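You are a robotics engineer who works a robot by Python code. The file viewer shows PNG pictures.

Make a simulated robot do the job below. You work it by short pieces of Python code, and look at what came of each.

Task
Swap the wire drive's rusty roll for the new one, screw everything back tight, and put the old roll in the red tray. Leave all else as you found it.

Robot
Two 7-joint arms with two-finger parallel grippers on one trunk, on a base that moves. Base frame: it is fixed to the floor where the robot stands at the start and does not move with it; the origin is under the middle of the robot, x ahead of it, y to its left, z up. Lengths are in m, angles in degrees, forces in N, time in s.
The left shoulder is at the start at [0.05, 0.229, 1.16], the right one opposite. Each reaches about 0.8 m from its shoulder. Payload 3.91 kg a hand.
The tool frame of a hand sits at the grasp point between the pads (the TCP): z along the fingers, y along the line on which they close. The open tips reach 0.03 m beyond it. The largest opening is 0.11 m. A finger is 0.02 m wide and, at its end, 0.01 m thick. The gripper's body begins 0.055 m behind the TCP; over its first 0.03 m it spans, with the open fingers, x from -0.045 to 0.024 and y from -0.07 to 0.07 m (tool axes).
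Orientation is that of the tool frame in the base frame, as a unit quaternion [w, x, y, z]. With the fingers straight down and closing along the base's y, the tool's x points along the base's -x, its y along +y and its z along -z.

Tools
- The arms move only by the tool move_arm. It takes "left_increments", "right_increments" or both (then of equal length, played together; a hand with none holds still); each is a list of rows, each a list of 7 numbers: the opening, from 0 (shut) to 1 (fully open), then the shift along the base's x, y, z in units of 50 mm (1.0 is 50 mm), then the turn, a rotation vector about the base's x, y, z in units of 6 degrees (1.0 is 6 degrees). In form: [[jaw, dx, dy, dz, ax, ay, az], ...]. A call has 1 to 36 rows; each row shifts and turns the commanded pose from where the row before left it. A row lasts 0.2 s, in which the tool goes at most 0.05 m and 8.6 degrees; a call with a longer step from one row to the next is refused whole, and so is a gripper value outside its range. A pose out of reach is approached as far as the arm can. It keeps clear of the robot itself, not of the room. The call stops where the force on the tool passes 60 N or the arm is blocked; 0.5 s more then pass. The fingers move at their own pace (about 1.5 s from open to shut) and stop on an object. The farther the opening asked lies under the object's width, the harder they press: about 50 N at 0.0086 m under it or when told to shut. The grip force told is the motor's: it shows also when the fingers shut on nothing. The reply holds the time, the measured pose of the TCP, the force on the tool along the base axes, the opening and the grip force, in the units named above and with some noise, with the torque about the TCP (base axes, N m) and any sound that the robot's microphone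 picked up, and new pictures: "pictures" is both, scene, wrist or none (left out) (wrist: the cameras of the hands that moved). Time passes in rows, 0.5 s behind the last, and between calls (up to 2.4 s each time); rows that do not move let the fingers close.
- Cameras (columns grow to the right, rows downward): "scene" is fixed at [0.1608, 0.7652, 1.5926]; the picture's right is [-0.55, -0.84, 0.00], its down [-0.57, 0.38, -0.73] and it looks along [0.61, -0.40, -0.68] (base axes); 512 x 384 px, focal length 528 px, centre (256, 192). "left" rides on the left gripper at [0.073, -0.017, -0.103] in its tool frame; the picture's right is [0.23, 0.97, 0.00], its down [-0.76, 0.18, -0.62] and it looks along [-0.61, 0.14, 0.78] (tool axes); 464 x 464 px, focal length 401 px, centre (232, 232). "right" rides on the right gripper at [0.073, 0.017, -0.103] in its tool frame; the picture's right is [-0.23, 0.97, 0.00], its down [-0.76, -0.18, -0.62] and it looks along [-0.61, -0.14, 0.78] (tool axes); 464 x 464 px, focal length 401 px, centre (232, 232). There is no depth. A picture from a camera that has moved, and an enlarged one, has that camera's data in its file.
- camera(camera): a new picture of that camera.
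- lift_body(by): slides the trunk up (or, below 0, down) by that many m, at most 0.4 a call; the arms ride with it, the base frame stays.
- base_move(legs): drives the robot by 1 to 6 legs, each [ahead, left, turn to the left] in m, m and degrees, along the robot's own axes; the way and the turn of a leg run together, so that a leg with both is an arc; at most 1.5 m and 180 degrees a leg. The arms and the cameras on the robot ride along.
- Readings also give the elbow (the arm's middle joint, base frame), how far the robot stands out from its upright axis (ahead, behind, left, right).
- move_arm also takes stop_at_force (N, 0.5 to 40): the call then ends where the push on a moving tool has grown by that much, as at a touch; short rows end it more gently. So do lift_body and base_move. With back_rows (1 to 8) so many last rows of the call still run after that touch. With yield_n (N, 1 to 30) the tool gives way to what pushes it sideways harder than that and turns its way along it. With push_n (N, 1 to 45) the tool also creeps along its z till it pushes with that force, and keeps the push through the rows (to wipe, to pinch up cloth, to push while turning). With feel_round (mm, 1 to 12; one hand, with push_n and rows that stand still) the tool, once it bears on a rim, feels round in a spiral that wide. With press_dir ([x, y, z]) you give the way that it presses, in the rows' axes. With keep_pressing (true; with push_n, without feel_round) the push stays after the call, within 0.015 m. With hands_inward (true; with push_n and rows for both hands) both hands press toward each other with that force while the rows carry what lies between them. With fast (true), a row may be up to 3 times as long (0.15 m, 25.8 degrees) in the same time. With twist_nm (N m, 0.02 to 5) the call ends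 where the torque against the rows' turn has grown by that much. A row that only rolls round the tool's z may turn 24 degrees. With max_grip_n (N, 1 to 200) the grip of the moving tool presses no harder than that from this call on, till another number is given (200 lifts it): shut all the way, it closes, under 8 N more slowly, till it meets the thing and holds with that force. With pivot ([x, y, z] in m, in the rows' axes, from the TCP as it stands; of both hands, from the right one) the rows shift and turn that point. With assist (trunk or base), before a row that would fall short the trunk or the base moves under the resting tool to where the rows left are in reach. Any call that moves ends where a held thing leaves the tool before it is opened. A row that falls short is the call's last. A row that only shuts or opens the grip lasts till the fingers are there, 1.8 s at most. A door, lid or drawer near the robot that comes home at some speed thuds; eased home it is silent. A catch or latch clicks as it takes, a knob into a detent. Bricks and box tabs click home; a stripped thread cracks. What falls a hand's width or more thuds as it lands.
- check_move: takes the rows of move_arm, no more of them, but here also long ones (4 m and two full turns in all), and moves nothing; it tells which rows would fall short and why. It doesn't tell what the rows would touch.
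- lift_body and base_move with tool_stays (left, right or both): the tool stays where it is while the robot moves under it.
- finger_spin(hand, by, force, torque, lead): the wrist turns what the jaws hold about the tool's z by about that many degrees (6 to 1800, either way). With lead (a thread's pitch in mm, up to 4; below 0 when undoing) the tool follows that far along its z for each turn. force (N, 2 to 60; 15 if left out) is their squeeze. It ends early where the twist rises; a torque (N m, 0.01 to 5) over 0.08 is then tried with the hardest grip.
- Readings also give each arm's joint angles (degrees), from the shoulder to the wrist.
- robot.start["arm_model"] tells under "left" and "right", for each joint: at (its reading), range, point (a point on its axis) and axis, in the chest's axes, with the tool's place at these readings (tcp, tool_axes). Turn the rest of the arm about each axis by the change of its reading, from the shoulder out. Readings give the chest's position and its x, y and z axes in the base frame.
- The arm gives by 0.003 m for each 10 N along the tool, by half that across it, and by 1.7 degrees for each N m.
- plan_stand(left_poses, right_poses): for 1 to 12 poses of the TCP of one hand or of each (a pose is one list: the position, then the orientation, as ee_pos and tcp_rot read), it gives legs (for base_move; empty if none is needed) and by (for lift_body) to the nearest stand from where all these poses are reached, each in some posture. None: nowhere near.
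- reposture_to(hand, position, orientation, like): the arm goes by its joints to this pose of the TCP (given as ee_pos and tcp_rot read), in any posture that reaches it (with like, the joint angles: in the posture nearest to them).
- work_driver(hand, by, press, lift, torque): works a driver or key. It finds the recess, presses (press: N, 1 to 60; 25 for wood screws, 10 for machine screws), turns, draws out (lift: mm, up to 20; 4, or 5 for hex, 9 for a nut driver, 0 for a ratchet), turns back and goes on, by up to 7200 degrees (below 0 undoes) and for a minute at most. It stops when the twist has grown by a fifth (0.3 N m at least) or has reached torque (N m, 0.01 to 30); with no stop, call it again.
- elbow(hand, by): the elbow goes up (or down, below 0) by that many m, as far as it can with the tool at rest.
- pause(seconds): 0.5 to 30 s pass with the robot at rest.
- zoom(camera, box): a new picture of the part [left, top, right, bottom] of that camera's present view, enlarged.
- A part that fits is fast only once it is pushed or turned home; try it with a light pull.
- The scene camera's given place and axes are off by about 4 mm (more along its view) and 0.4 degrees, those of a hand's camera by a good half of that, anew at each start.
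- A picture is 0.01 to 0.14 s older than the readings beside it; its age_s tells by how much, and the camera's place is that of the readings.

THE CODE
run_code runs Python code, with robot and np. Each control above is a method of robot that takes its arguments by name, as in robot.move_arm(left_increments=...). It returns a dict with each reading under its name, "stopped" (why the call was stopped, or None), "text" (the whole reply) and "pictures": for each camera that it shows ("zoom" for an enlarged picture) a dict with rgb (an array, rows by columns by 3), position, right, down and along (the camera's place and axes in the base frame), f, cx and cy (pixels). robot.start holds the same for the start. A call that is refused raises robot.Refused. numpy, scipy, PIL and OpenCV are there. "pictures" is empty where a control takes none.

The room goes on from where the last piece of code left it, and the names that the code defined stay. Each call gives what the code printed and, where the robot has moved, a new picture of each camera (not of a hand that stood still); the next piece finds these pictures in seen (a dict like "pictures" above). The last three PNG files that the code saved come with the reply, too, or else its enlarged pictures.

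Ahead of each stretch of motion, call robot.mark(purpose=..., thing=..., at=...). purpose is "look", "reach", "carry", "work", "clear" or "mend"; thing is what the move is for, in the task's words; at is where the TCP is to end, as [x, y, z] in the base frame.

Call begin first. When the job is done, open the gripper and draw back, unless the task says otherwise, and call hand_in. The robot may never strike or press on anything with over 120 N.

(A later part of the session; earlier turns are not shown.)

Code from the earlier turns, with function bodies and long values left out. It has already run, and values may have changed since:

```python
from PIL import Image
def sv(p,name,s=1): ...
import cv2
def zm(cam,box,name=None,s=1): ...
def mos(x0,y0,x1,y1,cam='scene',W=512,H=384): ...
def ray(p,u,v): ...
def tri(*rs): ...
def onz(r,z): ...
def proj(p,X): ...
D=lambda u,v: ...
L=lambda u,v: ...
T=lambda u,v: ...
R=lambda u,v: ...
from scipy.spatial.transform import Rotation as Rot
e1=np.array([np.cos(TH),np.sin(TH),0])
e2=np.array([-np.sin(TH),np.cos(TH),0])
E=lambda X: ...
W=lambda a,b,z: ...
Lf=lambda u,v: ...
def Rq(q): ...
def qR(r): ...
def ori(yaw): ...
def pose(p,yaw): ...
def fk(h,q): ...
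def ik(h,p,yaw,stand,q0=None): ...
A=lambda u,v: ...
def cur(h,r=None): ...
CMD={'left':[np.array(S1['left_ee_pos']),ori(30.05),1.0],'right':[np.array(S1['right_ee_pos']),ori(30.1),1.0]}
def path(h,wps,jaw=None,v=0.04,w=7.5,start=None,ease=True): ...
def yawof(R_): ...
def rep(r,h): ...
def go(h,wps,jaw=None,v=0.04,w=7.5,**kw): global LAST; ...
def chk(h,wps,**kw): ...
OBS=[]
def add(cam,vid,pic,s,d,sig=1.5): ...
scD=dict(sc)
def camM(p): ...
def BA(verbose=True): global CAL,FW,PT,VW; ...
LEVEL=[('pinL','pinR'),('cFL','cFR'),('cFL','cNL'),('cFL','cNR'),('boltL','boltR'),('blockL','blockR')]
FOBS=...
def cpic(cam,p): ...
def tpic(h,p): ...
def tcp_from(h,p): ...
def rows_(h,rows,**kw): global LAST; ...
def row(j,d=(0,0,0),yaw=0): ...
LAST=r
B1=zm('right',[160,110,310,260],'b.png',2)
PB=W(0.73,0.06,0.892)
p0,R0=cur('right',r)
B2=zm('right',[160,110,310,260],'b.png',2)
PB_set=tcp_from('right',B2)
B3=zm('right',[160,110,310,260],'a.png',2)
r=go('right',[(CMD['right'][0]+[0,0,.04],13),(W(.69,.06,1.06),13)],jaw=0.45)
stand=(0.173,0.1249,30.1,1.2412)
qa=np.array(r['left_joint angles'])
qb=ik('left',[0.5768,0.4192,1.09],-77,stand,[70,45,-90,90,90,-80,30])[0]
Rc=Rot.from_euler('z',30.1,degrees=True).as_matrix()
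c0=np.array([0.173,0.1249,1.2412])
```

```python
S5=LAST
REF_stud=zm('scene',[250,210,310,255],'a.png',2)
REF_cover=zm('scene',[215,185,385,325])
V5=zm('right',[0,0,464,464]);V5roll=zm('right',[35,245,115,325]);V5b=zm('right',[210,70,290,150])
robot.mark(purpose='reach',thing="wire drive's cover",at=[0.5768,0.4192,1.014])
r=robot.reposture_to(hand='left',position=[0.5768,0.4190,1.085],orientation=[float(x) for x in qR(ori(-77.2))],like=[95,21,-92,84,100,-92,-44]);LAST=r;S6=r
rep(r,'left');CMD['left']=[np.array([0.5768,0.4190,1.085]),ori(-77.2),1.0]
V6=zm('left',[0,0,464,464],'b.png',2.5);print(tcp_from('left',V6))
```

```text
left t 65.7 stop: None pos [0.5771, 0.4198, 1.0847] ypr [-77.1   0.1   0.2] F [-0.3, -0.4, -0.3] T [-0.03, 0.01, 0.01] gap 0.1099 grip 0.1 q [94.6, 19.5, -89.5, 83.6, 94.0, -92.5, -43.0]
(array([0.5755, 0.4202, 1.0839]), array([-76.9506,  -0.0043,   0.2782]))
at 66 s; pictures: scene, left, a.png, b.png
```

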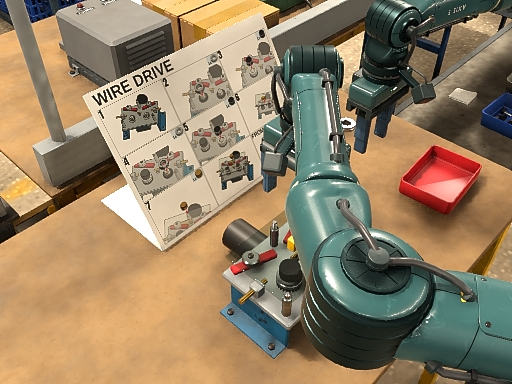

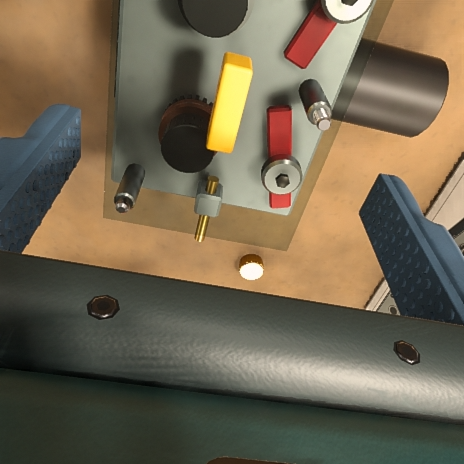

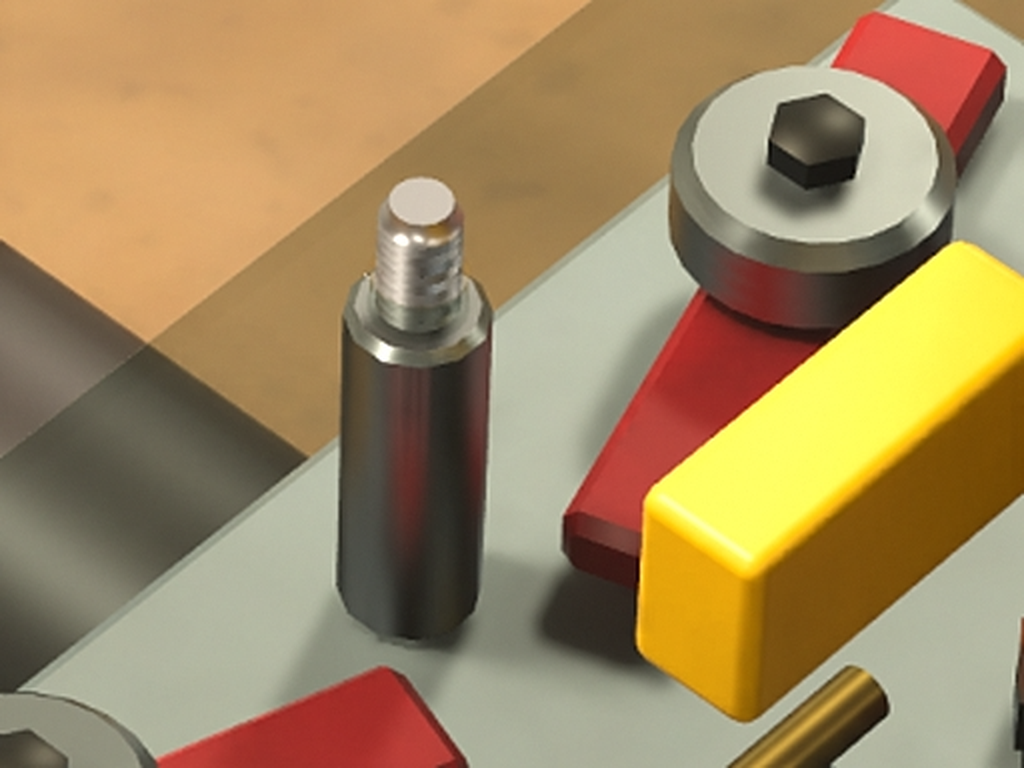

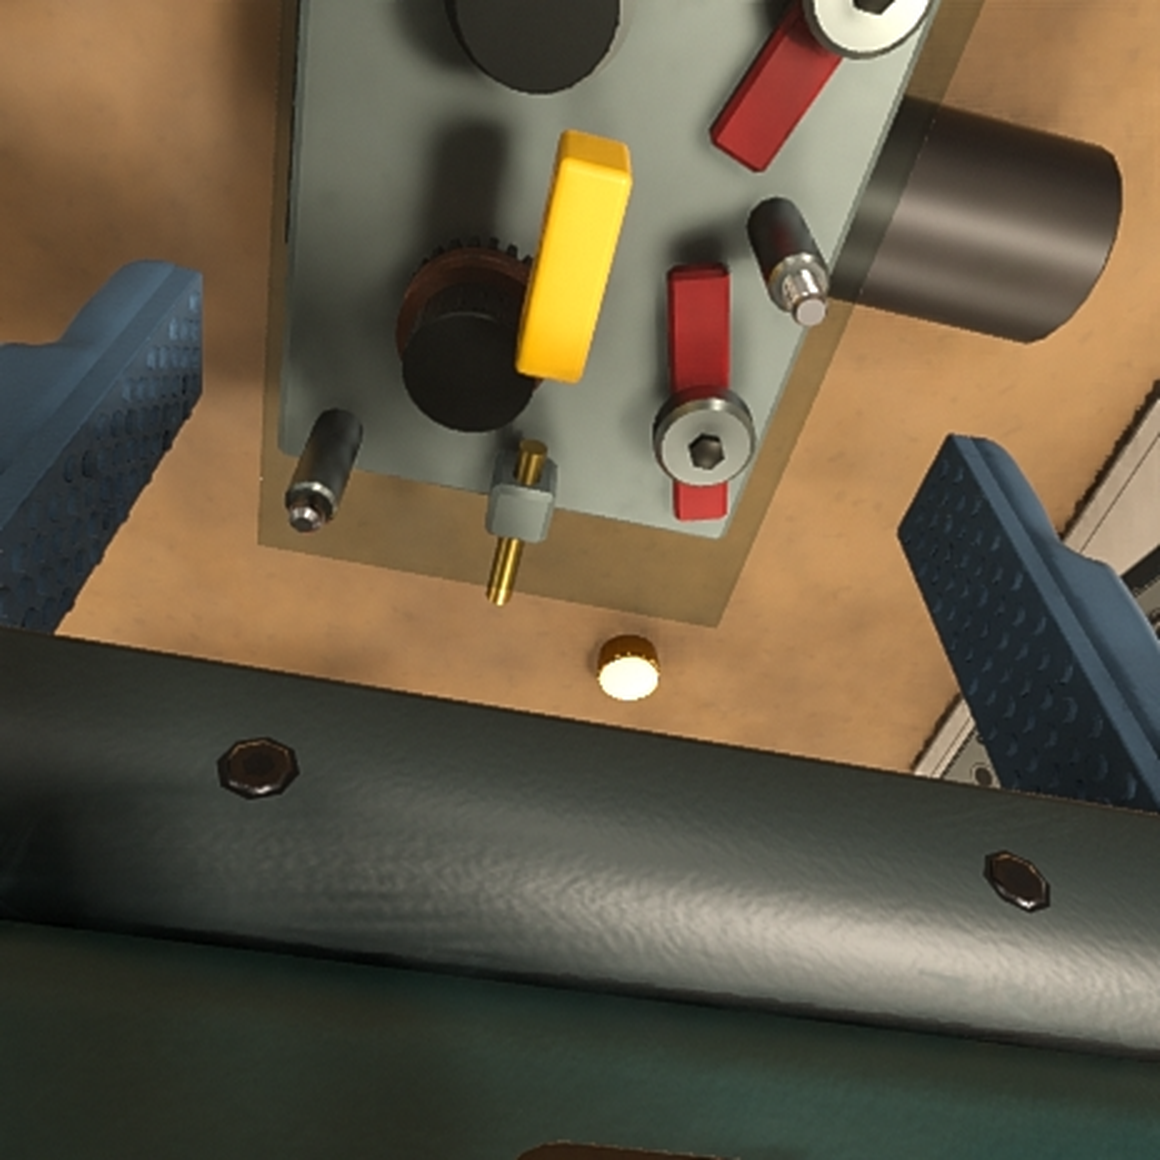

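```python
add('left','V6',V6,2.5,{'pinR':(306,517),'cNR':(258,545),'cFR':(719,627),'boltR':(707,453),'handle':(573,277),'stud':(810,312),'black':(471,372),'blockR':(519,517)},2)
add('scene',None,REF_stud,2,{'stud':(422,202)},3)
BA()
for n in ['handle','stud','pinR']:
    o=[o for o in OBS if o[1]=='V6' and o[3]==n][0]
    print(n,onz(ray(tpic('left',V6),o[4],o[5]),1.0845-PT[n][2]))
a=onz(ray(tpic('left',V6),258/2.5,545/2.5),.105);b=onz(ray(tpic('left',V6),719/2.5,627/2.5),.105);c=onz(ray(tpic('left',V6),283/2.5,0),.105);d=onz(ray(tpic('left',V6),984/2.5,0),.105)
print(a,b,c,d,np.degrees(np.arctan2(*(c-a)[1::-1])),np.degrees(np.arctan2(*(d-b)[1::-1])),np.degrees(np.arctan2(*(b-a)[1::-1])))
```

```text
cost 32.110940364517745 207
{'scene': array([-0.0082,  0.0007,  0.0013, -0.0001, -0.0036, -0.0033]), 'left': array([ 0.0002, -0.0002, -0.0013,  0.0048, -0.001 ,  0.0025]), 'right': array([-0.0016, -0.0035, -0.0002, -0.0026,  0.0007,  0.002 ])} [0.0095 0.0298 0.0009]
{'L0': array([ 0.0001,  0.0002, -0.0002,  0.0002, -0.0002,  0.0001]), 'V1': array([-0.0001, -0.0001,  0.0003, -0.0002,  0.0004, -0.0001]), 'V2': array([ 0.0001, -0.0002,  0.0001, -0.0001, -0.0002,  0.0001]), 'V3': array([ 0.0001,  0.0004, -0.0002,  0.0003, -0.0002,  0.0002]), 'V6': array([ 0.0009,  0.0008, -0.0001,  0.0004, -0.0002, -0.0002])}
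black [0.5689 0.3766 0.9719] [0.6382 0.2412 0.9719] [0.0006 0.0005 0.0014]
blockL [0.5617 0.507  0.9555] [0.6601 0.37   0.9555] [0.0007 0.0005 0.0014]
blockR [0.6003 0.3327 0.9556] [0.6591 0.1915 0.9556] [0.0006 0.0006 0.0014]
boltL [0.6124 0.4847 0.9575] [0.7046 0.337  0.9575] [0.0007 0.0005 0.0014]
boltR [0.6369 0.3753 0.9575] [0.7043 0.2248 0.9575] [0.0007 0.0005 0.0014]
brass [0.6266 0.4305 0.9946] [0.7064 0.281  0.9946] [0.0008 0.0004 0.0015]
cFL [0.6171 0.528  0.9792] [0.7187 0.3782 0.9792] [0.0007 0.0005 0.0013]
cFR [0.6595 0.3383 0.9792] [0.718  0.1838 0.9792] [0.0007 0.0006 0.0013]
cNL [0.494  0.5    0.9792] [0.5925 0.3781 0.9792] [0.0006 0.0005 0.0013]
cNR [0.5367 0.3106 0.9792] [0.5922 0.184  0.9792] [0.0006 0.0007 0.0013]
foot [0.4903 0.5228 0.8622] [0.594  0.4012 0.8622] [0.0008 0.0007 0.0019]
footbolt [0.5079 0.5157 0.8672] [0.6096 0.3904 0.8672] [0.001  0.0007 0.0022]
handle [0.5763 0.4192 1.001 ] [0.6549 0.2811 1.001 ] [0.0006 0.0004 0.0014]
pinL [0.5086 0.4914 0.9814] [0.6049 0.3665 0.9814] [0.0006 0.0005 0.0013]
pinR [0.5459 0.3247 0.9813] [0.6043 0.1957 0.9813] [0.0006 0.0006 0.0013]
stud [0.6264 0.4302 0.9884] [0.7062 0.2807 0.9884] [0.0013 0.0009 0.0021]
tubeL [0.5521 0.5431 0.9499] [0.6587 0.4073 0.9499] [0.0008 0.0006 0.0016]
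[]
[ 0.1  0.6 -0.4 -0.5 -0.  -0.4 -0.  -0.3  0.4 -0.5  0.4 -0.4  0.2  2.
  0.2 -0.2 -0.   0.7 -0.1 -0.6 -0.7 -0.7 -1.   0.3 -1.   0.9 -1.4 -0.3
  0.2  0.5 -0.7  0.  -0.1 -0.2  0.9 -2.2  0.8 -2.7]
handle [-0.001  -0.0014  0.0835]
stud [-0.0021  0.0501  0.0961]
pinR [-0.0857 -0.0515  0.1032]
[-0.0991 -0.0635  0.105 ] [-0.0987  0.0627  0.105 ] [ 0.0293 -0.063   0.105 ] [0.0586 0.0618 0.105 ] 0.24842581636518787 -0.30791390071021363 89.81232556878602
at 66 s; pictures: none, as the robot has not moved
```

```python
PH=np.array([0.5768,0.4190,1.014])-0.001*e1-0.0005*e2
robot.mark(purpose='reach',thing="wire drive's cover",at=list(PH))
r=go('left',[(PH,-77.3)],jaw=0.28,v=0.015)
r=rows_('left',[row(0),row(0),row(0)],max_grip_n=50);S7=r
V7=zm('left',[0,0,464,464],'a.png',2.5);print(tcp_from('left',V7))
```

```text
left t 67.2 stop: None pos [0.5749, 0.4188, 1.0147] ypr [-77.2   0.   -0. ] F [0.0, 0.3, 0.1] T [0.03, 0.04, 0.0] gap 0.0305 grip 0.1 q [87.7, 19.7, -92.5, 84.2, 88.1, -86.7, -42.6]
   left joints allow a turn about the tool's z of : [120.0, -210.0]
left t 68.4 stop: None pos [0.575, 0.4189, 1.0149] ypr [-77.2   0.   -0. ] F [-0.7, 0.7, -0.5] T [-0.04, -0.03, 0.01] gap 0.013 grip 50.0 q [87.7, 19.7, -92.4, 84.2, 88.1, -86.7, -42.6]
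   left_mean force : [-0.08, -0.11, 0.11]
   right_mean force : [-0.05, 0.08, 0.32]
   left joints allow a turn about the tool's z of : [120.0, -210.0]
(array([0.5739, 0.4192, 1.0134]), array([-77.0795,   0.0211,   0.3413]))
at 68 s; pictures: scene, left, a.png
```

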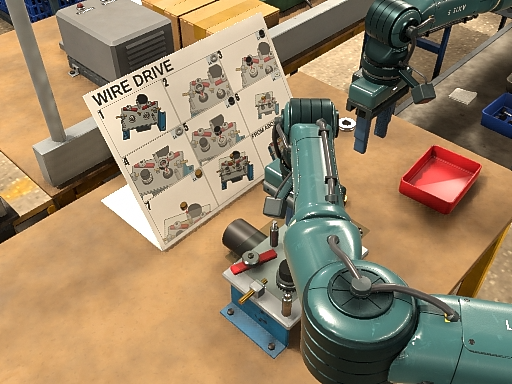

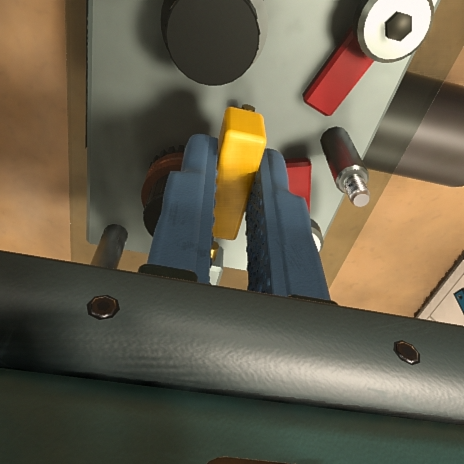

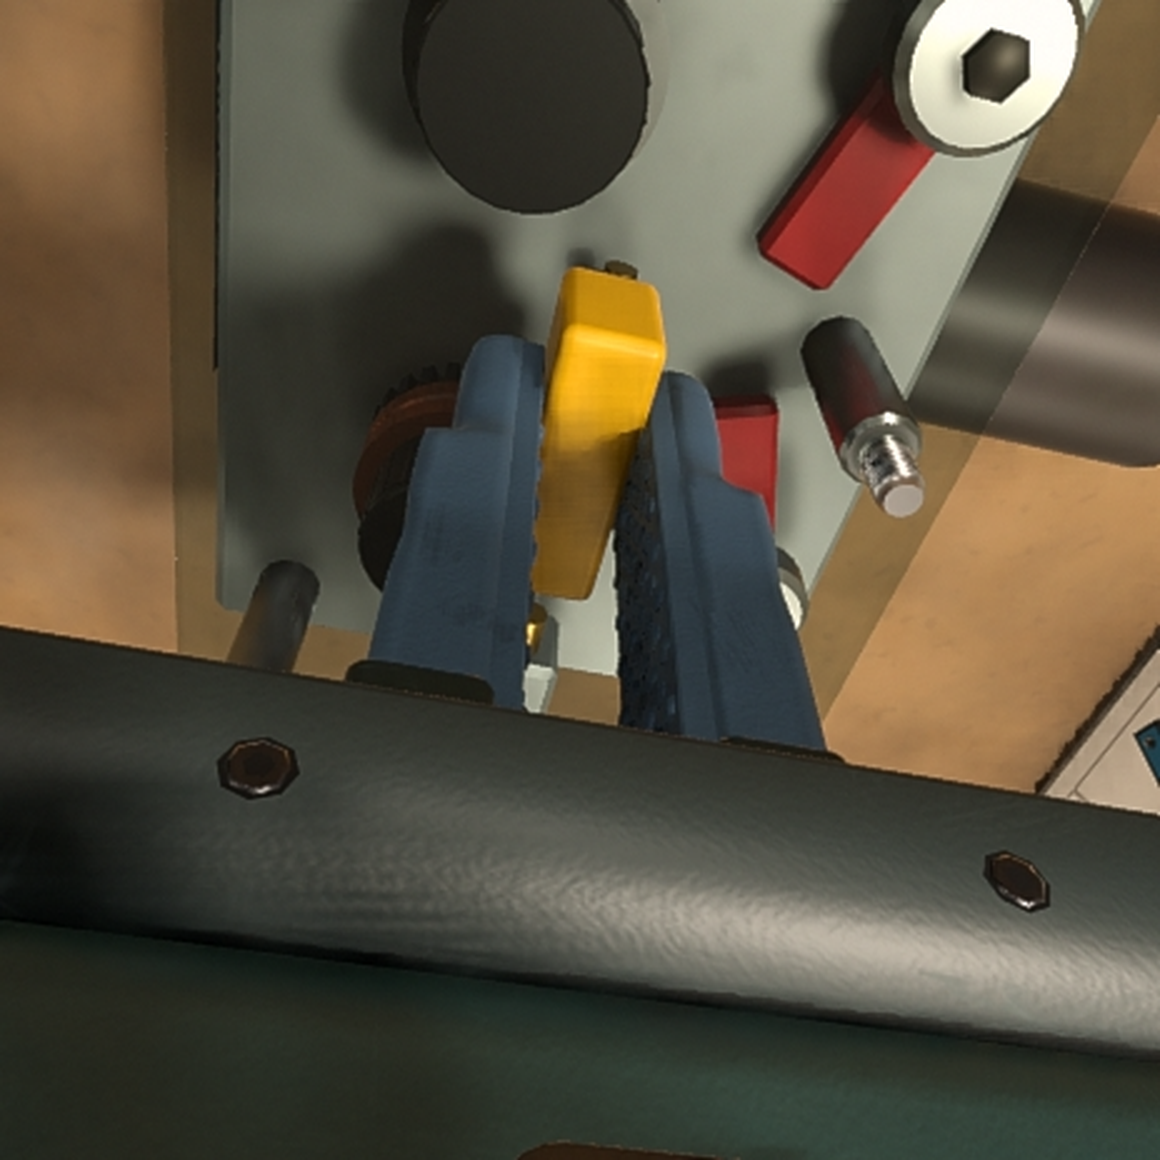

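```python
V7s=zm('left',[310,130,400,220]);SC7=zm('scene',[215,205,335,325]);SC7p=zm('scene',[267,280,307,310])
robot.mark(purpose='carry',thing="wire drive's cover",at=list(W(.62,.57,.94)))
r=go('left',[(PH+[0,0,.022],-77.3)],jaw=0,v=0.005,stop_at_force=12);S8=r
V8=zm('left',[0,0,464,464],'a.png',2.5);print(tcp_from('left',V8))
V8s=zm('left',[300,120,390,210],'b.png',2);SC8=zm('scene',[215,205,335,325],'c.png',2);SC8p=zm('scene',[267,280,307,310])
```

```text
left t 70.1 stop: None pos [0.5764, 0.4191, 1.0374] ypr [-77.1   0.1   0.1] F [0.4, -1.0, -1.1] T [-0.01, -0.01, 0.01] gap 0.013 grip 50.4 q [90.1, 19.7, -92.0, 84.3, 90.2, -88.1, -42.6]
   left joints allow a turn about the tool's z of : [120.0, -210.0]
(array([0.5766, 0.4197, 1.0363]), array([-77.002 ,  -0.0715,   0.3801]))
at 70 s; pictures: scene, left, a.png, b.png, c.png
```

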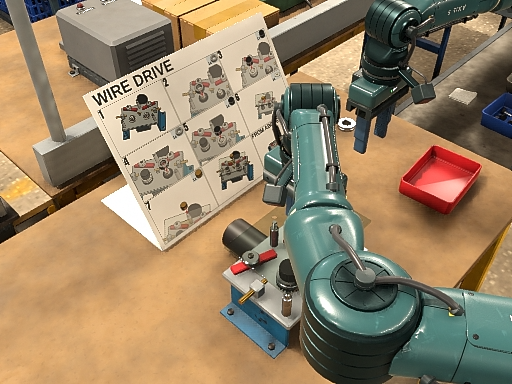

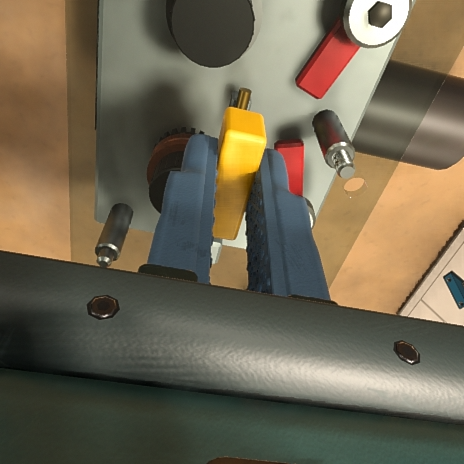

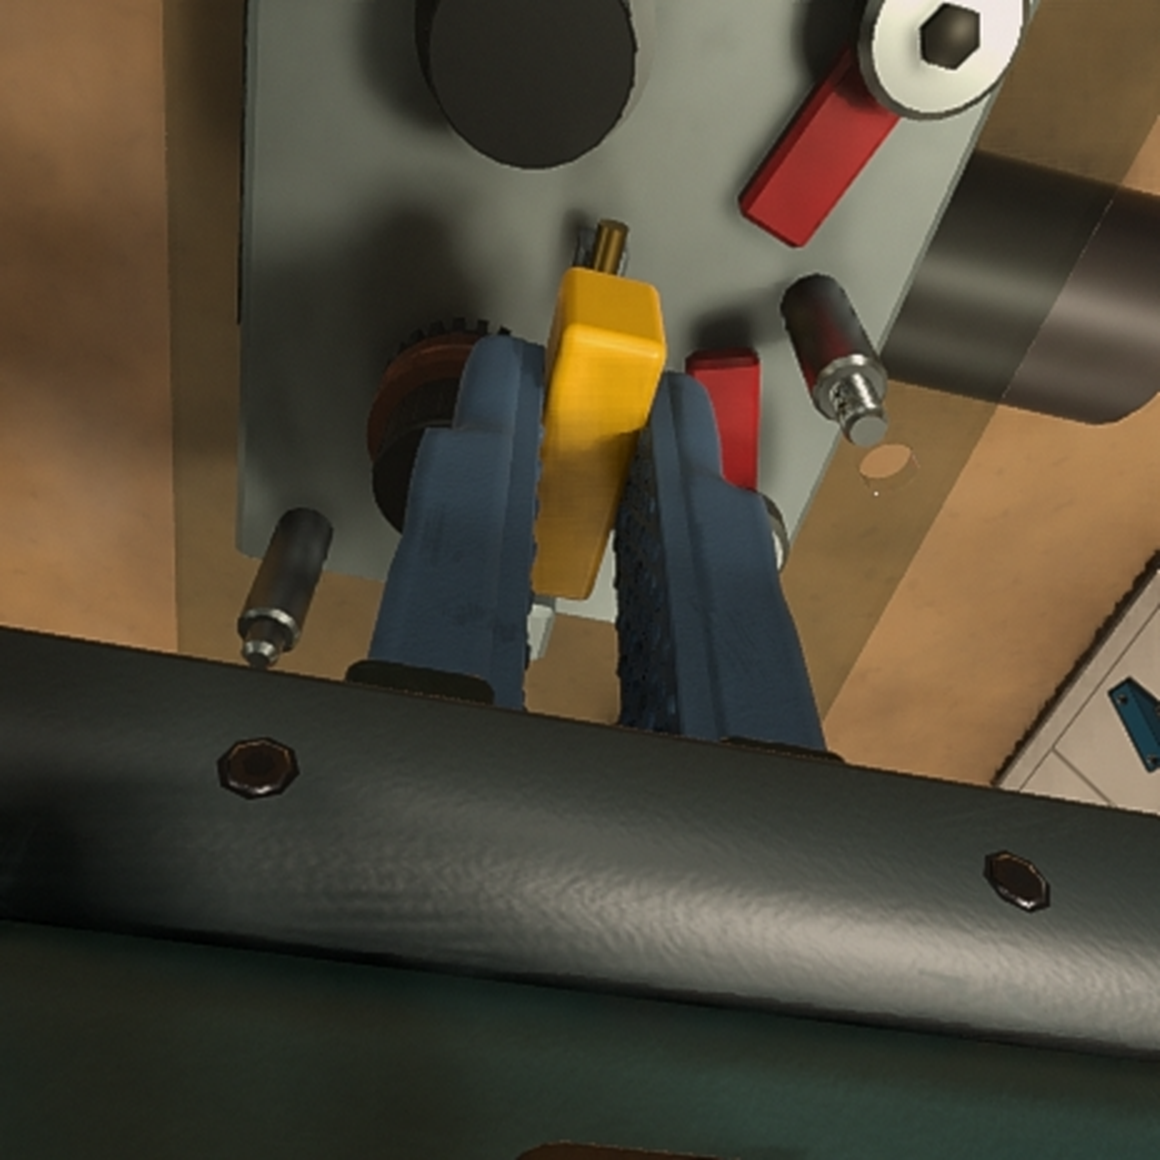

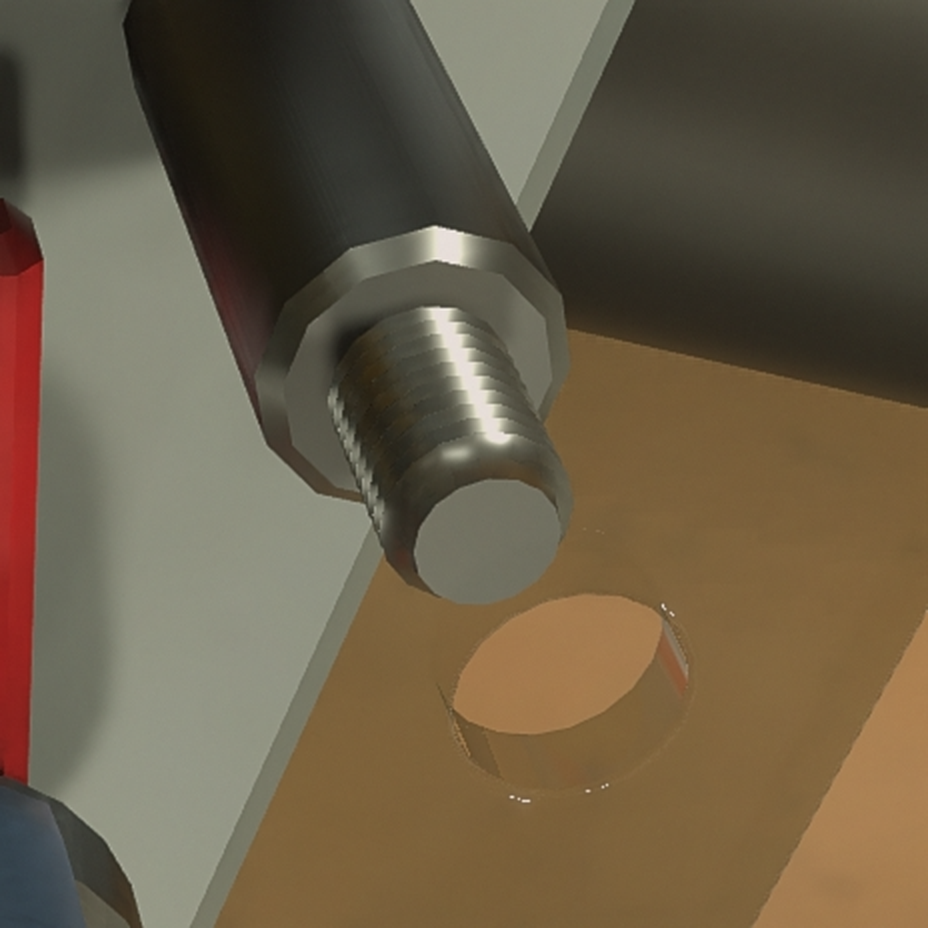

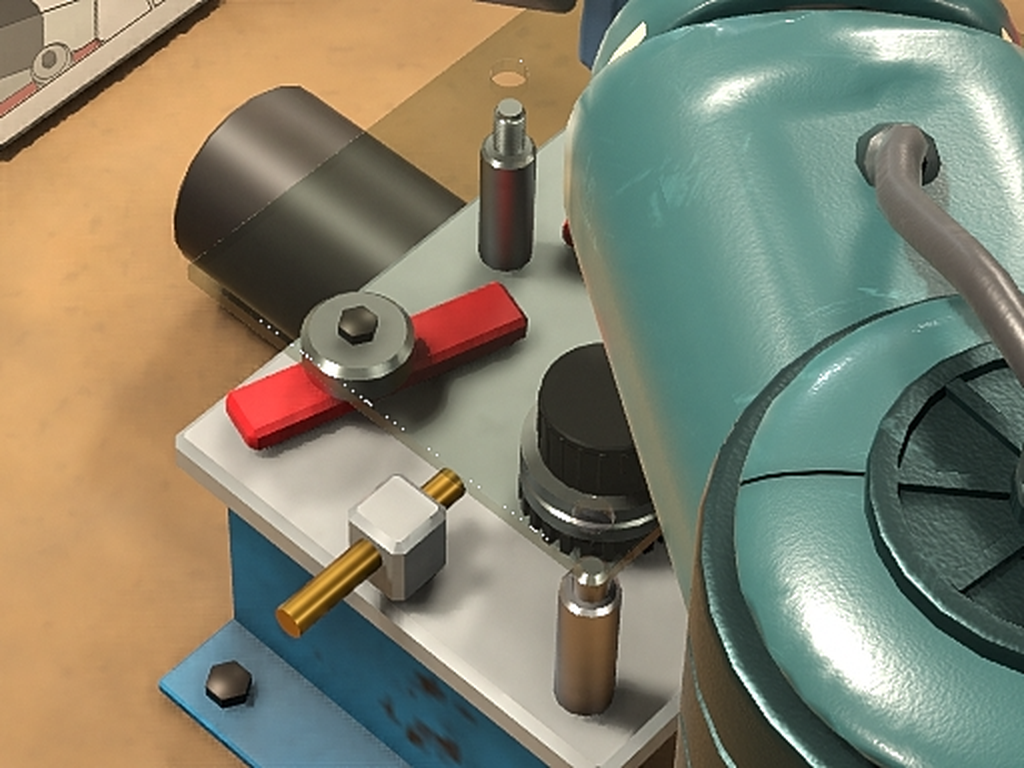

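```python
PHOLD=W(.60,.56,.94)
robot.mark(purpose='carry',thing="wire drive's cover",at=list(PHOLD))
r=go('left',[(W(.652,.31,1.045),None),(W(.605,.54,1.04),None),(W(.60,.56,1.0),None),(PHOLD,None)],jaw=0,v=0.035)
V9=zm('left',[300,120,390,210])
robot.mark(purpose='reach',thing="rusty roll's black knob",at=[0.5689,0.3766,0.989])
r=go('right',[([0.5689,0.3762,1.05],13)],jaw=0.40,v=0.035);S10=r
V10=zm('right',[0,0,464,464],'a.png',2.5);print(tcp_from('right',V10))
V10b=zm('right',[165,50,315,200],'b.png',2.5)
SC10=zm('scene',[280,190,380,275],'c.png',2.5)
```

```text
left t 72.9 stop: None pos [0.4628, 0.6802, 0.9384] ypr [-77.2   0.    0.2] F [0.9, 0.6, -0.8] T [-0.03, 0.01, 0.05] gap 0.013 grip 50.4 q [79.6, 50.0, -93.8, 77.2, 85.9, -77.1, -79.4]
   left joints allow a turn about the tool's z of : [90.0, -250.0]
right t 74.7 stop: None pos [0.5705, 0.3774, 1.0479] ypr [13.1  0.  -0. ] F [0.1, 0.7, 0.6] T [0.0, 0.01, -0.02] gap 0.0444 grip 0.0 q [90.8, 9.3, -90.6, 81.7, -89.2, 89.6, -90.7]
   right joints allow a turn about the tool's z of : [260.0, -80.0]
(array([0.569 , 0.3779, 1.048 ]), array([13.1564,  0.0285, -0.044 ]))
at 75 s; pictures: scene, right, left, a.png, b.png, c.png
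```

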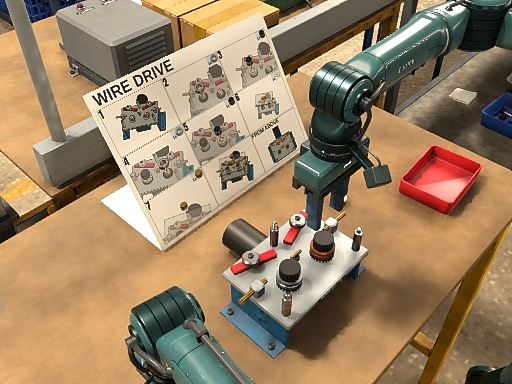

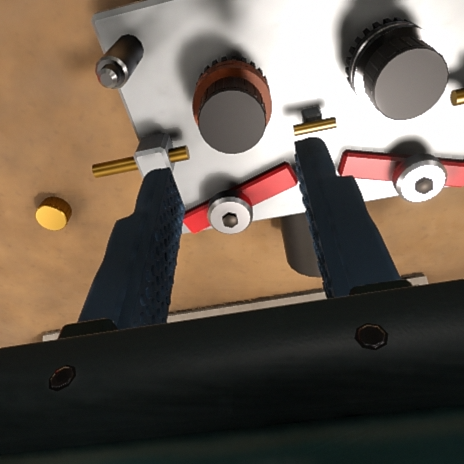

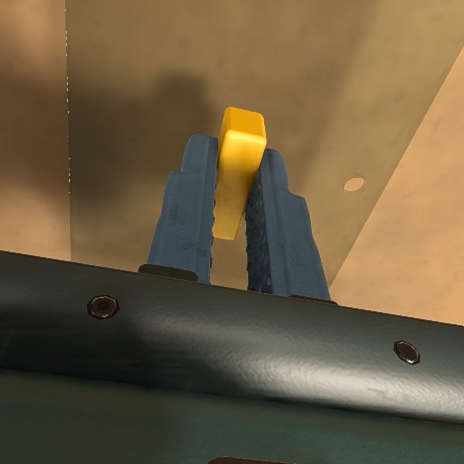

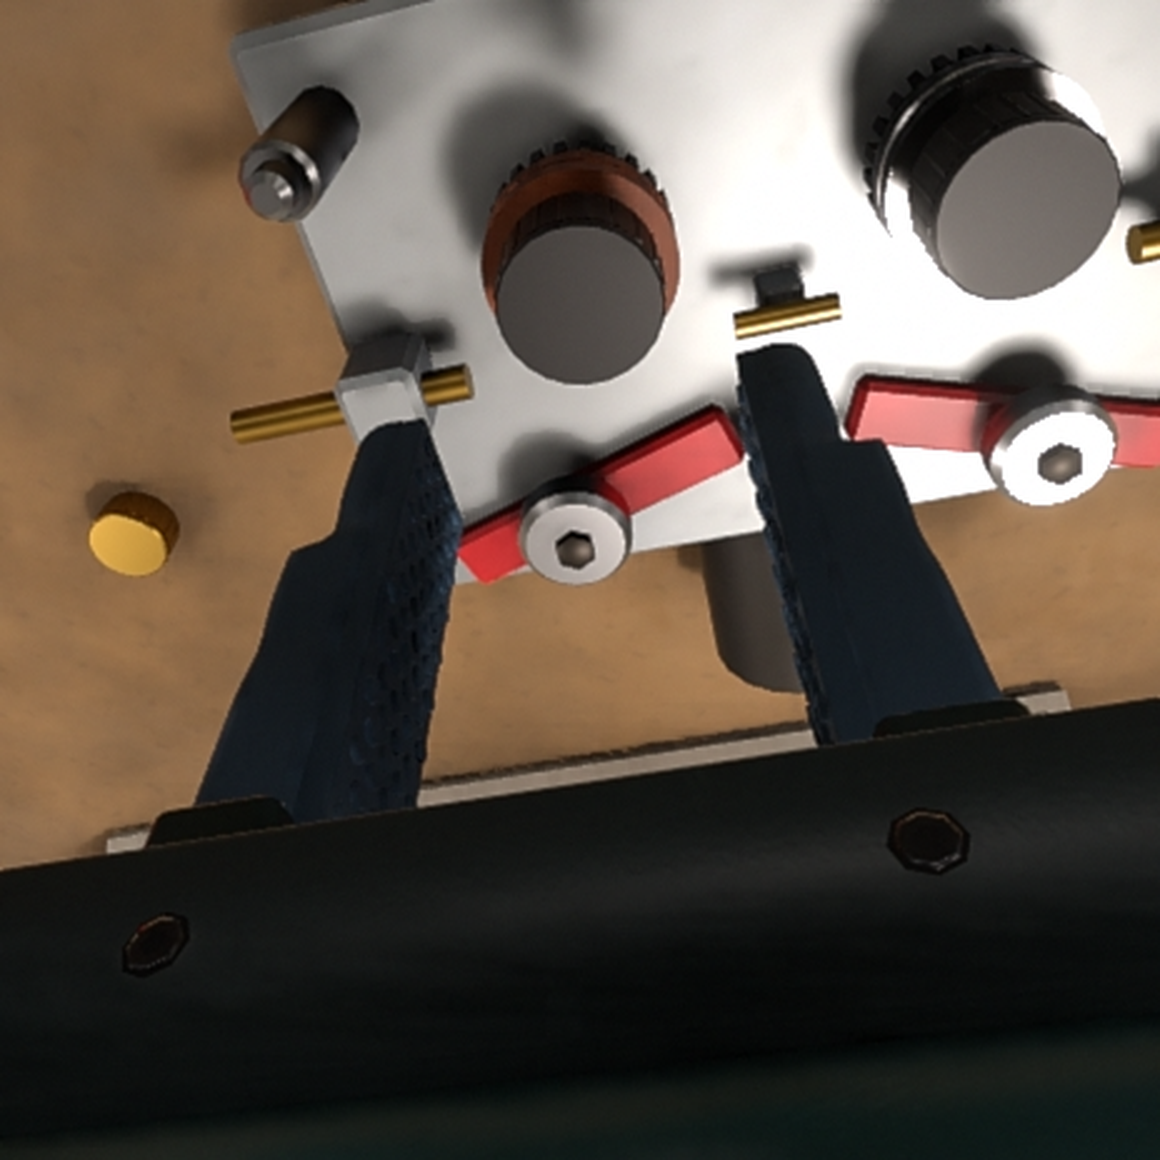

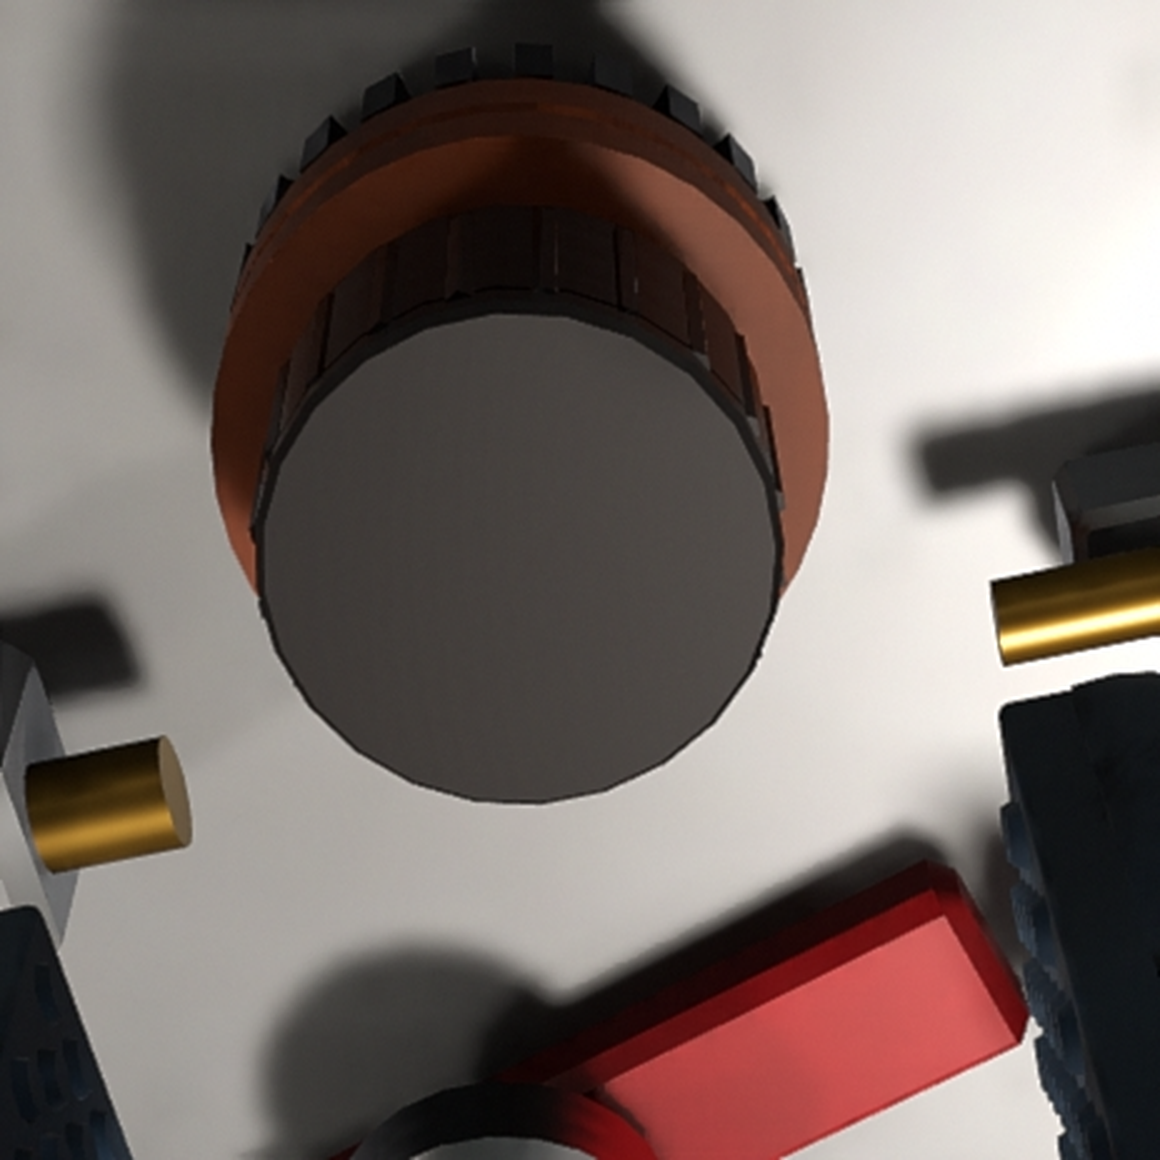

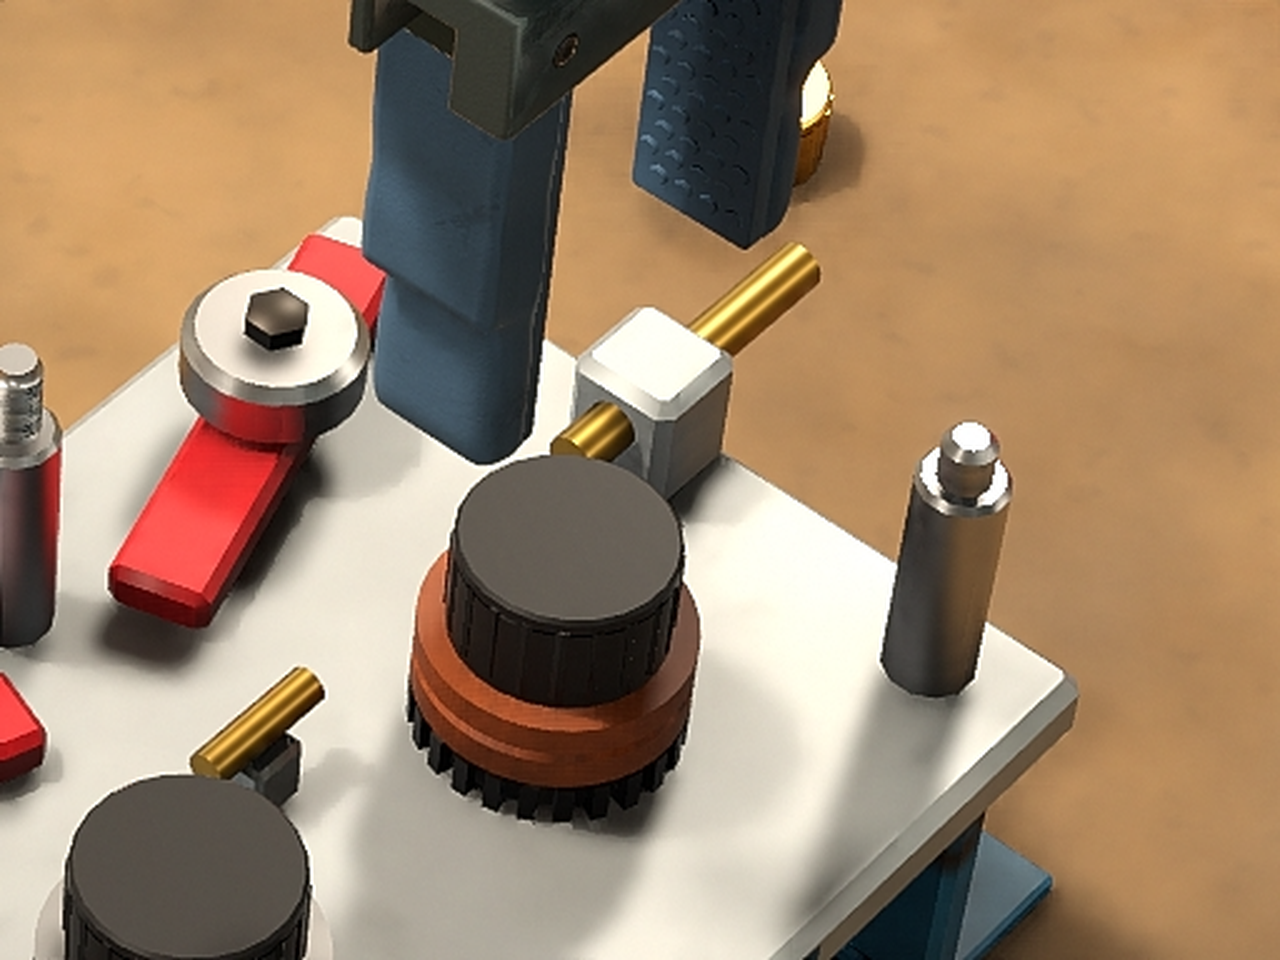

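```python
add('right','V10',V10,2.5,{'pinR':(268,196),'boltR':(575,552),'boltL':(1062,466),'black':(581,305),'blackL':(1029,210)},2)
add('scene',None,scD,1,{'blackL':(480,490)},2)
add('left','V8',V8,2.5,{'pinR':(259,658),'boltL':(951,38),'stud':(867,430),'blackL':(533,56)},2)
FOBS+=[('scene',SC10,S10,'right',1,-1,745/2.5,250/2.5,1.5),('scene',SC10,S10,'right',-1,-1,633/2.5,182/2.5,1.5),('scene',SC10,S10,'right',1,1,531/2.5,435/2.5,1.5)]
LEVEL.append(('black','blackL'))
BA()
def overlay(pic,circles,name,s=2.5,pts=()):
    im=cv2.resize(np.asarray(pic['rgb']).astype('uint8'),None,fx=s,fy=s,interpolation=cv2.INTER_CUBIC)
    for c,rad,col in circles:
        t=np.linspace(0,2*np.pi,72,endpoint=False)
        for q in proj(pic,np.array(c)+rad*np.c_[np.cos(t),np.sin(t),0*t])*s: cv2.circle(im,(int(q[0]),int(q[1])),2,col,-1)
    for X in pts:
        q=proj(pic,X)*s;cv2.circle(im,(int(q[0]),int(q[1])),4,(255,0,255),-1)
    Image.fromarray(im).save(name)
K=PT['black']
cs=[(K,.015,(0,255,0)),(K-[0,0,.018],.016,(0,255,255)),(K-[0,0,.018],.02,(255,255,0)),(K-[0,0,.030],.02,(255,0,255))]
overlay(cpic('scene',SC10),cs,'a.png');overlay(cpic('right',V10b),cs,'b.png')
print(onz(ray(tpic('right',V10b),518/2.5,560/2.5),1.048-K[2]))
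```

```text
cost 38.483086038144606 246
{'scene': array([-0.0077,  0.0002,  0.001 ,  0.0004, -0.0031, -0.0017]), 'left': array([ 0.0002, -0.0001, -0.0013,  0.0037, -0.0009,  0.0017]), 'right': array([-0.0015, -0.0034, -0.0003, -0.0029,  0.0008,  0.0028])} [0.0095 0.0299 0.0009]
{'L0': array([ 0.    ,  0.0003, -0.0002,  0.0004, -0.0001,  0.0001]), 'V1': array([-0.0002, -0.    ,  0.0002, -0.0002,  0.0005, -0.    ]), 'V10': array([ 0.    ,  0.0015,  0.0001,  0.0003, -0.0001,  0.0001]), 'V2': array([ 0.    , -0.0002,  0.0001, -0.0001, -0.0002,  0.0002]), 'V3': array([ 0.    ,  0.0004, -0.0002,  0.0003, -0.0001,  0.0002]), 'V6': array([ 0.0007,  0.0012, -0.0001,  0.0004, -0.0002, -0.0002]), 'V8': array([-0.0003, -0.0005,  0.    , -0.0004,  0.0002, -0.0002])}
black [0.5688 0.3763 0.972 ] [0.638 0.241 0.972] [0.0005 0.0004 0.0012]
blackL [0.551  0.4548 0.972 ] [0.6381 0.3214 0.972 ] [0.0004 0.0004 0.0012]
blockL [0.5615 0.5068 0.9556] [0.6598 0.3698 0.9556] [0.0006 0.0005 0.0013]
blockR [0.6003 0.3325 0.9557] [0.659  0.1913 0.9557] [0.0006 0.0006 0.0013]
boltL [0.6122 0.4845 0.9576] [0.7043 0.3368 0.9576] [0.0005 0.0004 0.0013]
boltR [0.6369 0.3751 0.9575] [0.7042 0.2246 0.9575] [0.0006 0.0004 0.0013]
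brass [0.6264 0.4304 0.9947] [0.7062 0.2809 0.9947] [0.0007 0.0003 0.0014]
cFL [0.6168 0.5278 0.9794] [0.7184 0.378  0.9794] [0.0006 0.0005 0.0012]
cFR [0.6594 0.3381 0.9794] [0.718  0.1836 0.9794] [0.0007 0.0005 0.0012]
cNL [0.4937 0.4997 0.9794] [0.5922 0.3779 0.9794] [0.0005 0.0005 0.0012]
cNR [0.5367 0.3104 0.9793] [0.5921 0.1838 0.9793] [0.0006 0.0007 0.0012]
foot [0.4901 0.5225 0.8623] [0.5936 0.4009 0.8623] [0.0007 0.0006 0.0017]
footbolt [0.5076 0.5154 0.8675] [0.6091 0.3902 0.8675] [0.001  0.0007 0.002 ]
handle [0.5762 0.4191 1.0012] [0.6548 0.281  1.0012] [0.0005 0.0003 0.0014]
pinL [0.5084 0.4911 0.9818] [0.6045 0.3663 0.9818] [0.0005 0.0005 0.0012]
pinR [0.5458 0.3245 0.9818] [0.6042 0.1955 0.9818] [0.0004 0.0005 0.0012]
stud [0.6268 0.4299 0.9881] [0.7064 0.2803 0.9881] [0.0011 0.0008 0.002 ]
tubeL [0.5519 0.5428 0.95  ] [0.6585 0.4071 0.95  ] [0.0007 0.0005 0.0015]
[('left', 'V6', 'pinR', array([-0.4,  2.1]))]
[ 0.1  0.4 -0.4 -0.6  0.1 -0.3  0.1 -0.5  0.4 -0.6  0.3 -0.2  0.2  2.2
  0.2  0.   0.   1.   0.  -0.8 -0.5 -0.7 -1.2  0.7 -1.2  1.3 -1.8  0.1
  0.2  0.4 -0.7 -0.   0.  -0.2  0.6 -1.9  0.4 -2.4  0.2 -0.4  0.1 -0.5
  0.5 -1.1]
[ 0.0022 -0.0013  0.076 ]
at 75 s; pictures: a.png, b.png
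```

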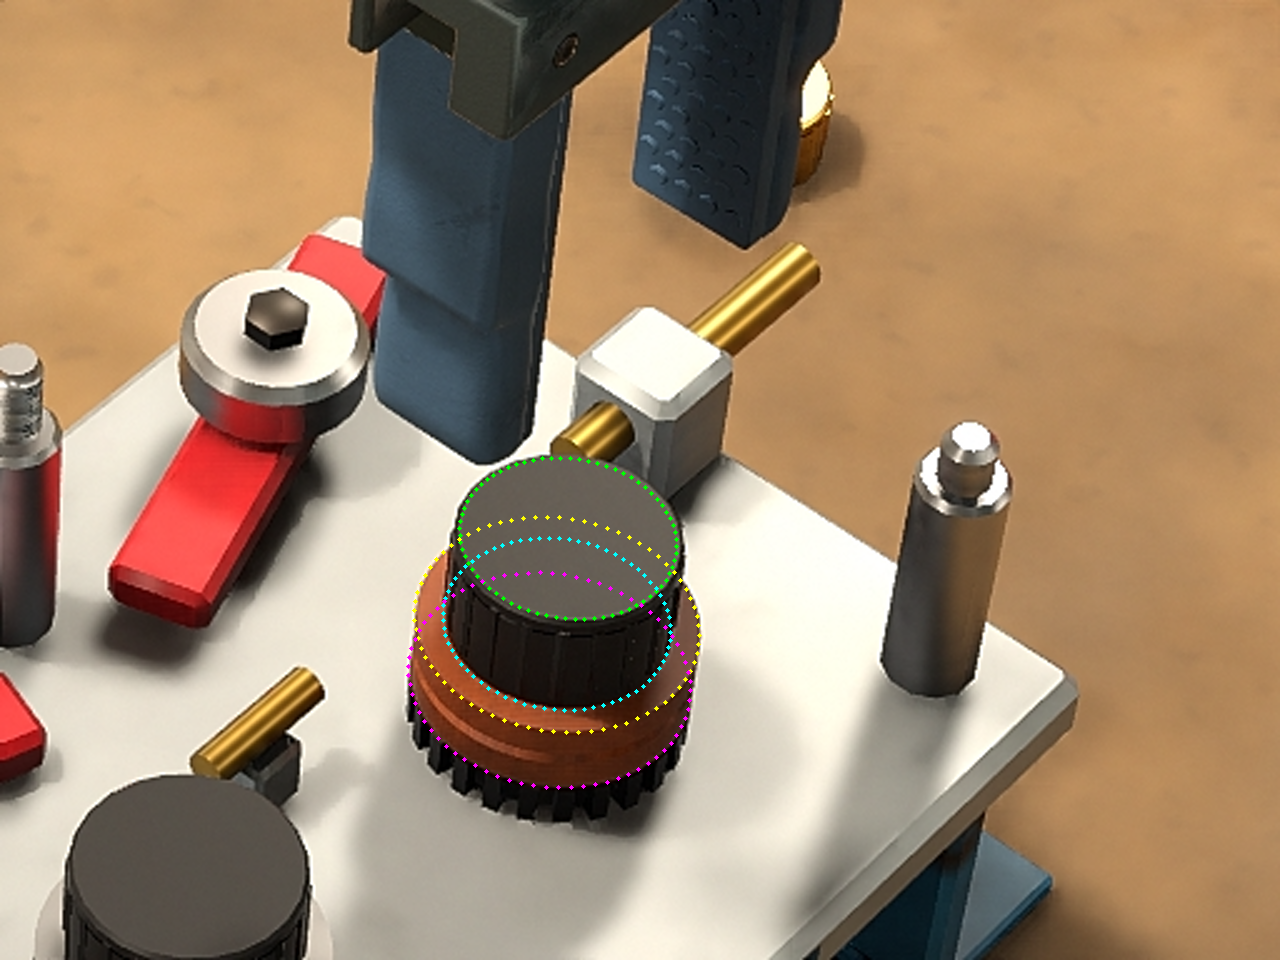

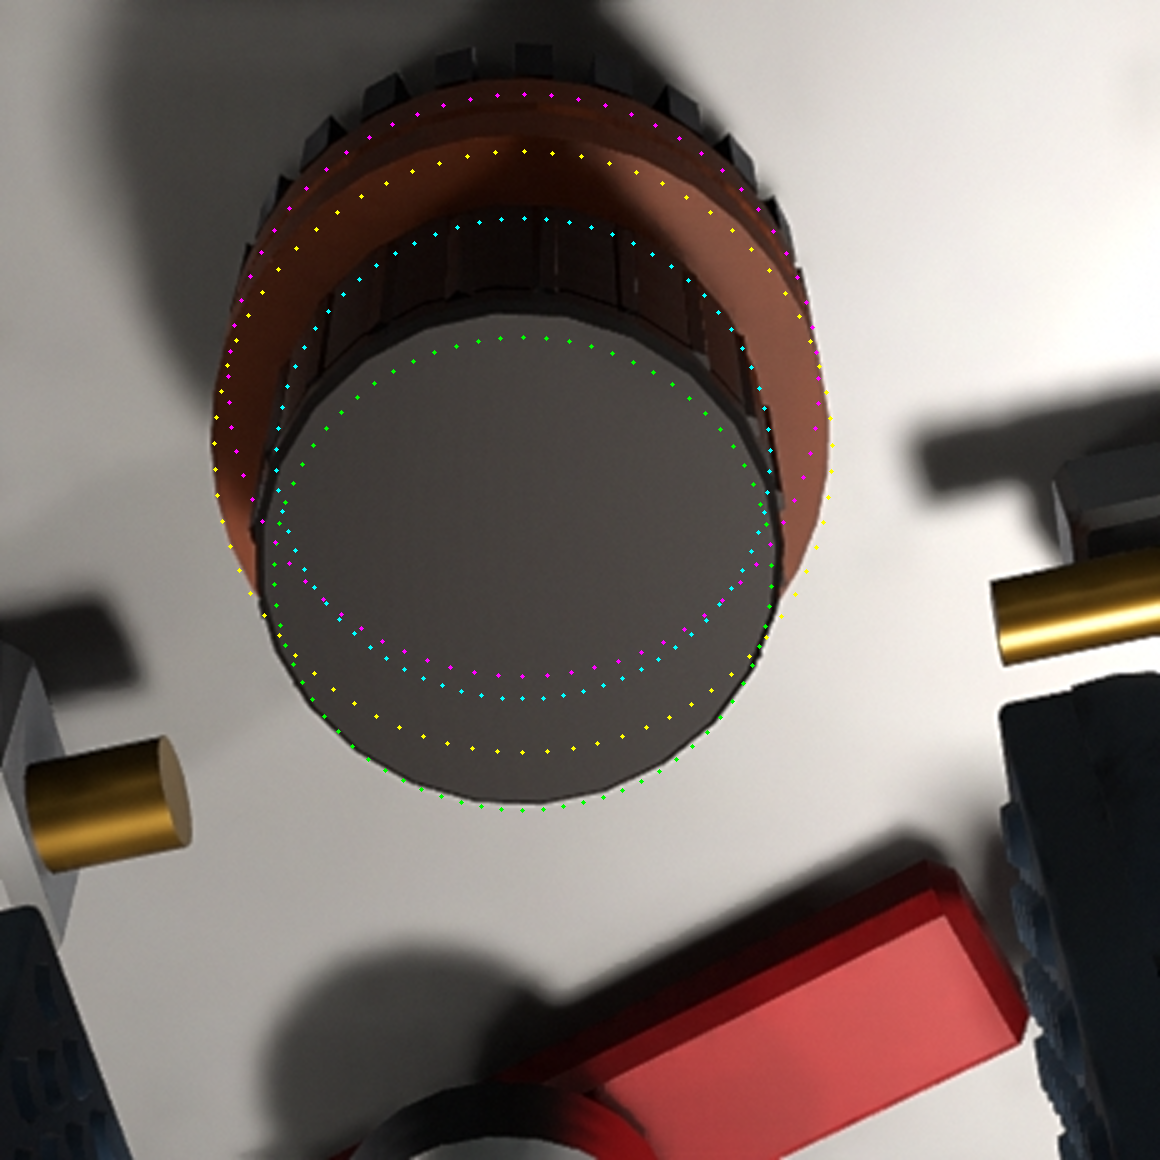

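```python
robot.mark(purpose='reach',thing="rusty roll's black knob",at=[0.5687,0.376,0.989])
r=go('right',[([0.568,0.3754,0.9895],13)],jaw=0.40,v=0.02);S11=r
V11b=zm('right',[160,110,310,260],'b.png',2);print(tcp_from('right',V11b))
SC11=zm('scene',[280,200,380,275],'c.png',2)
zt_=r['right_ee_pos'][2]
overlay(tpic('right',V11b),[([0,0,zt_-.972],.0155,(0,255,0)),([0,0,zt_-.954],.02,(255,255,0))],'b.png',2)
```

```text
right t 76.2 stop: None pos [0.5693, 0.3752, 0.9901] ypr [13.1  0.   0.1] F [-0.1, 0.1, -0.4] T [-0.03, -0.01, -0.04] gap 0.0444 grip 0.0 q [85.5, 9.5, -94.2, 81.5, -93.7, 84.4, -90.7]
   right joints allow a turn about the tool's z of : [260.0, -80.0]
(array([0.5685, 0.3758, 0.9903]), array([13.1024,  0.1082,  0.0653]))
at 76 s; pictures: scene, right, c.png, b.png
```

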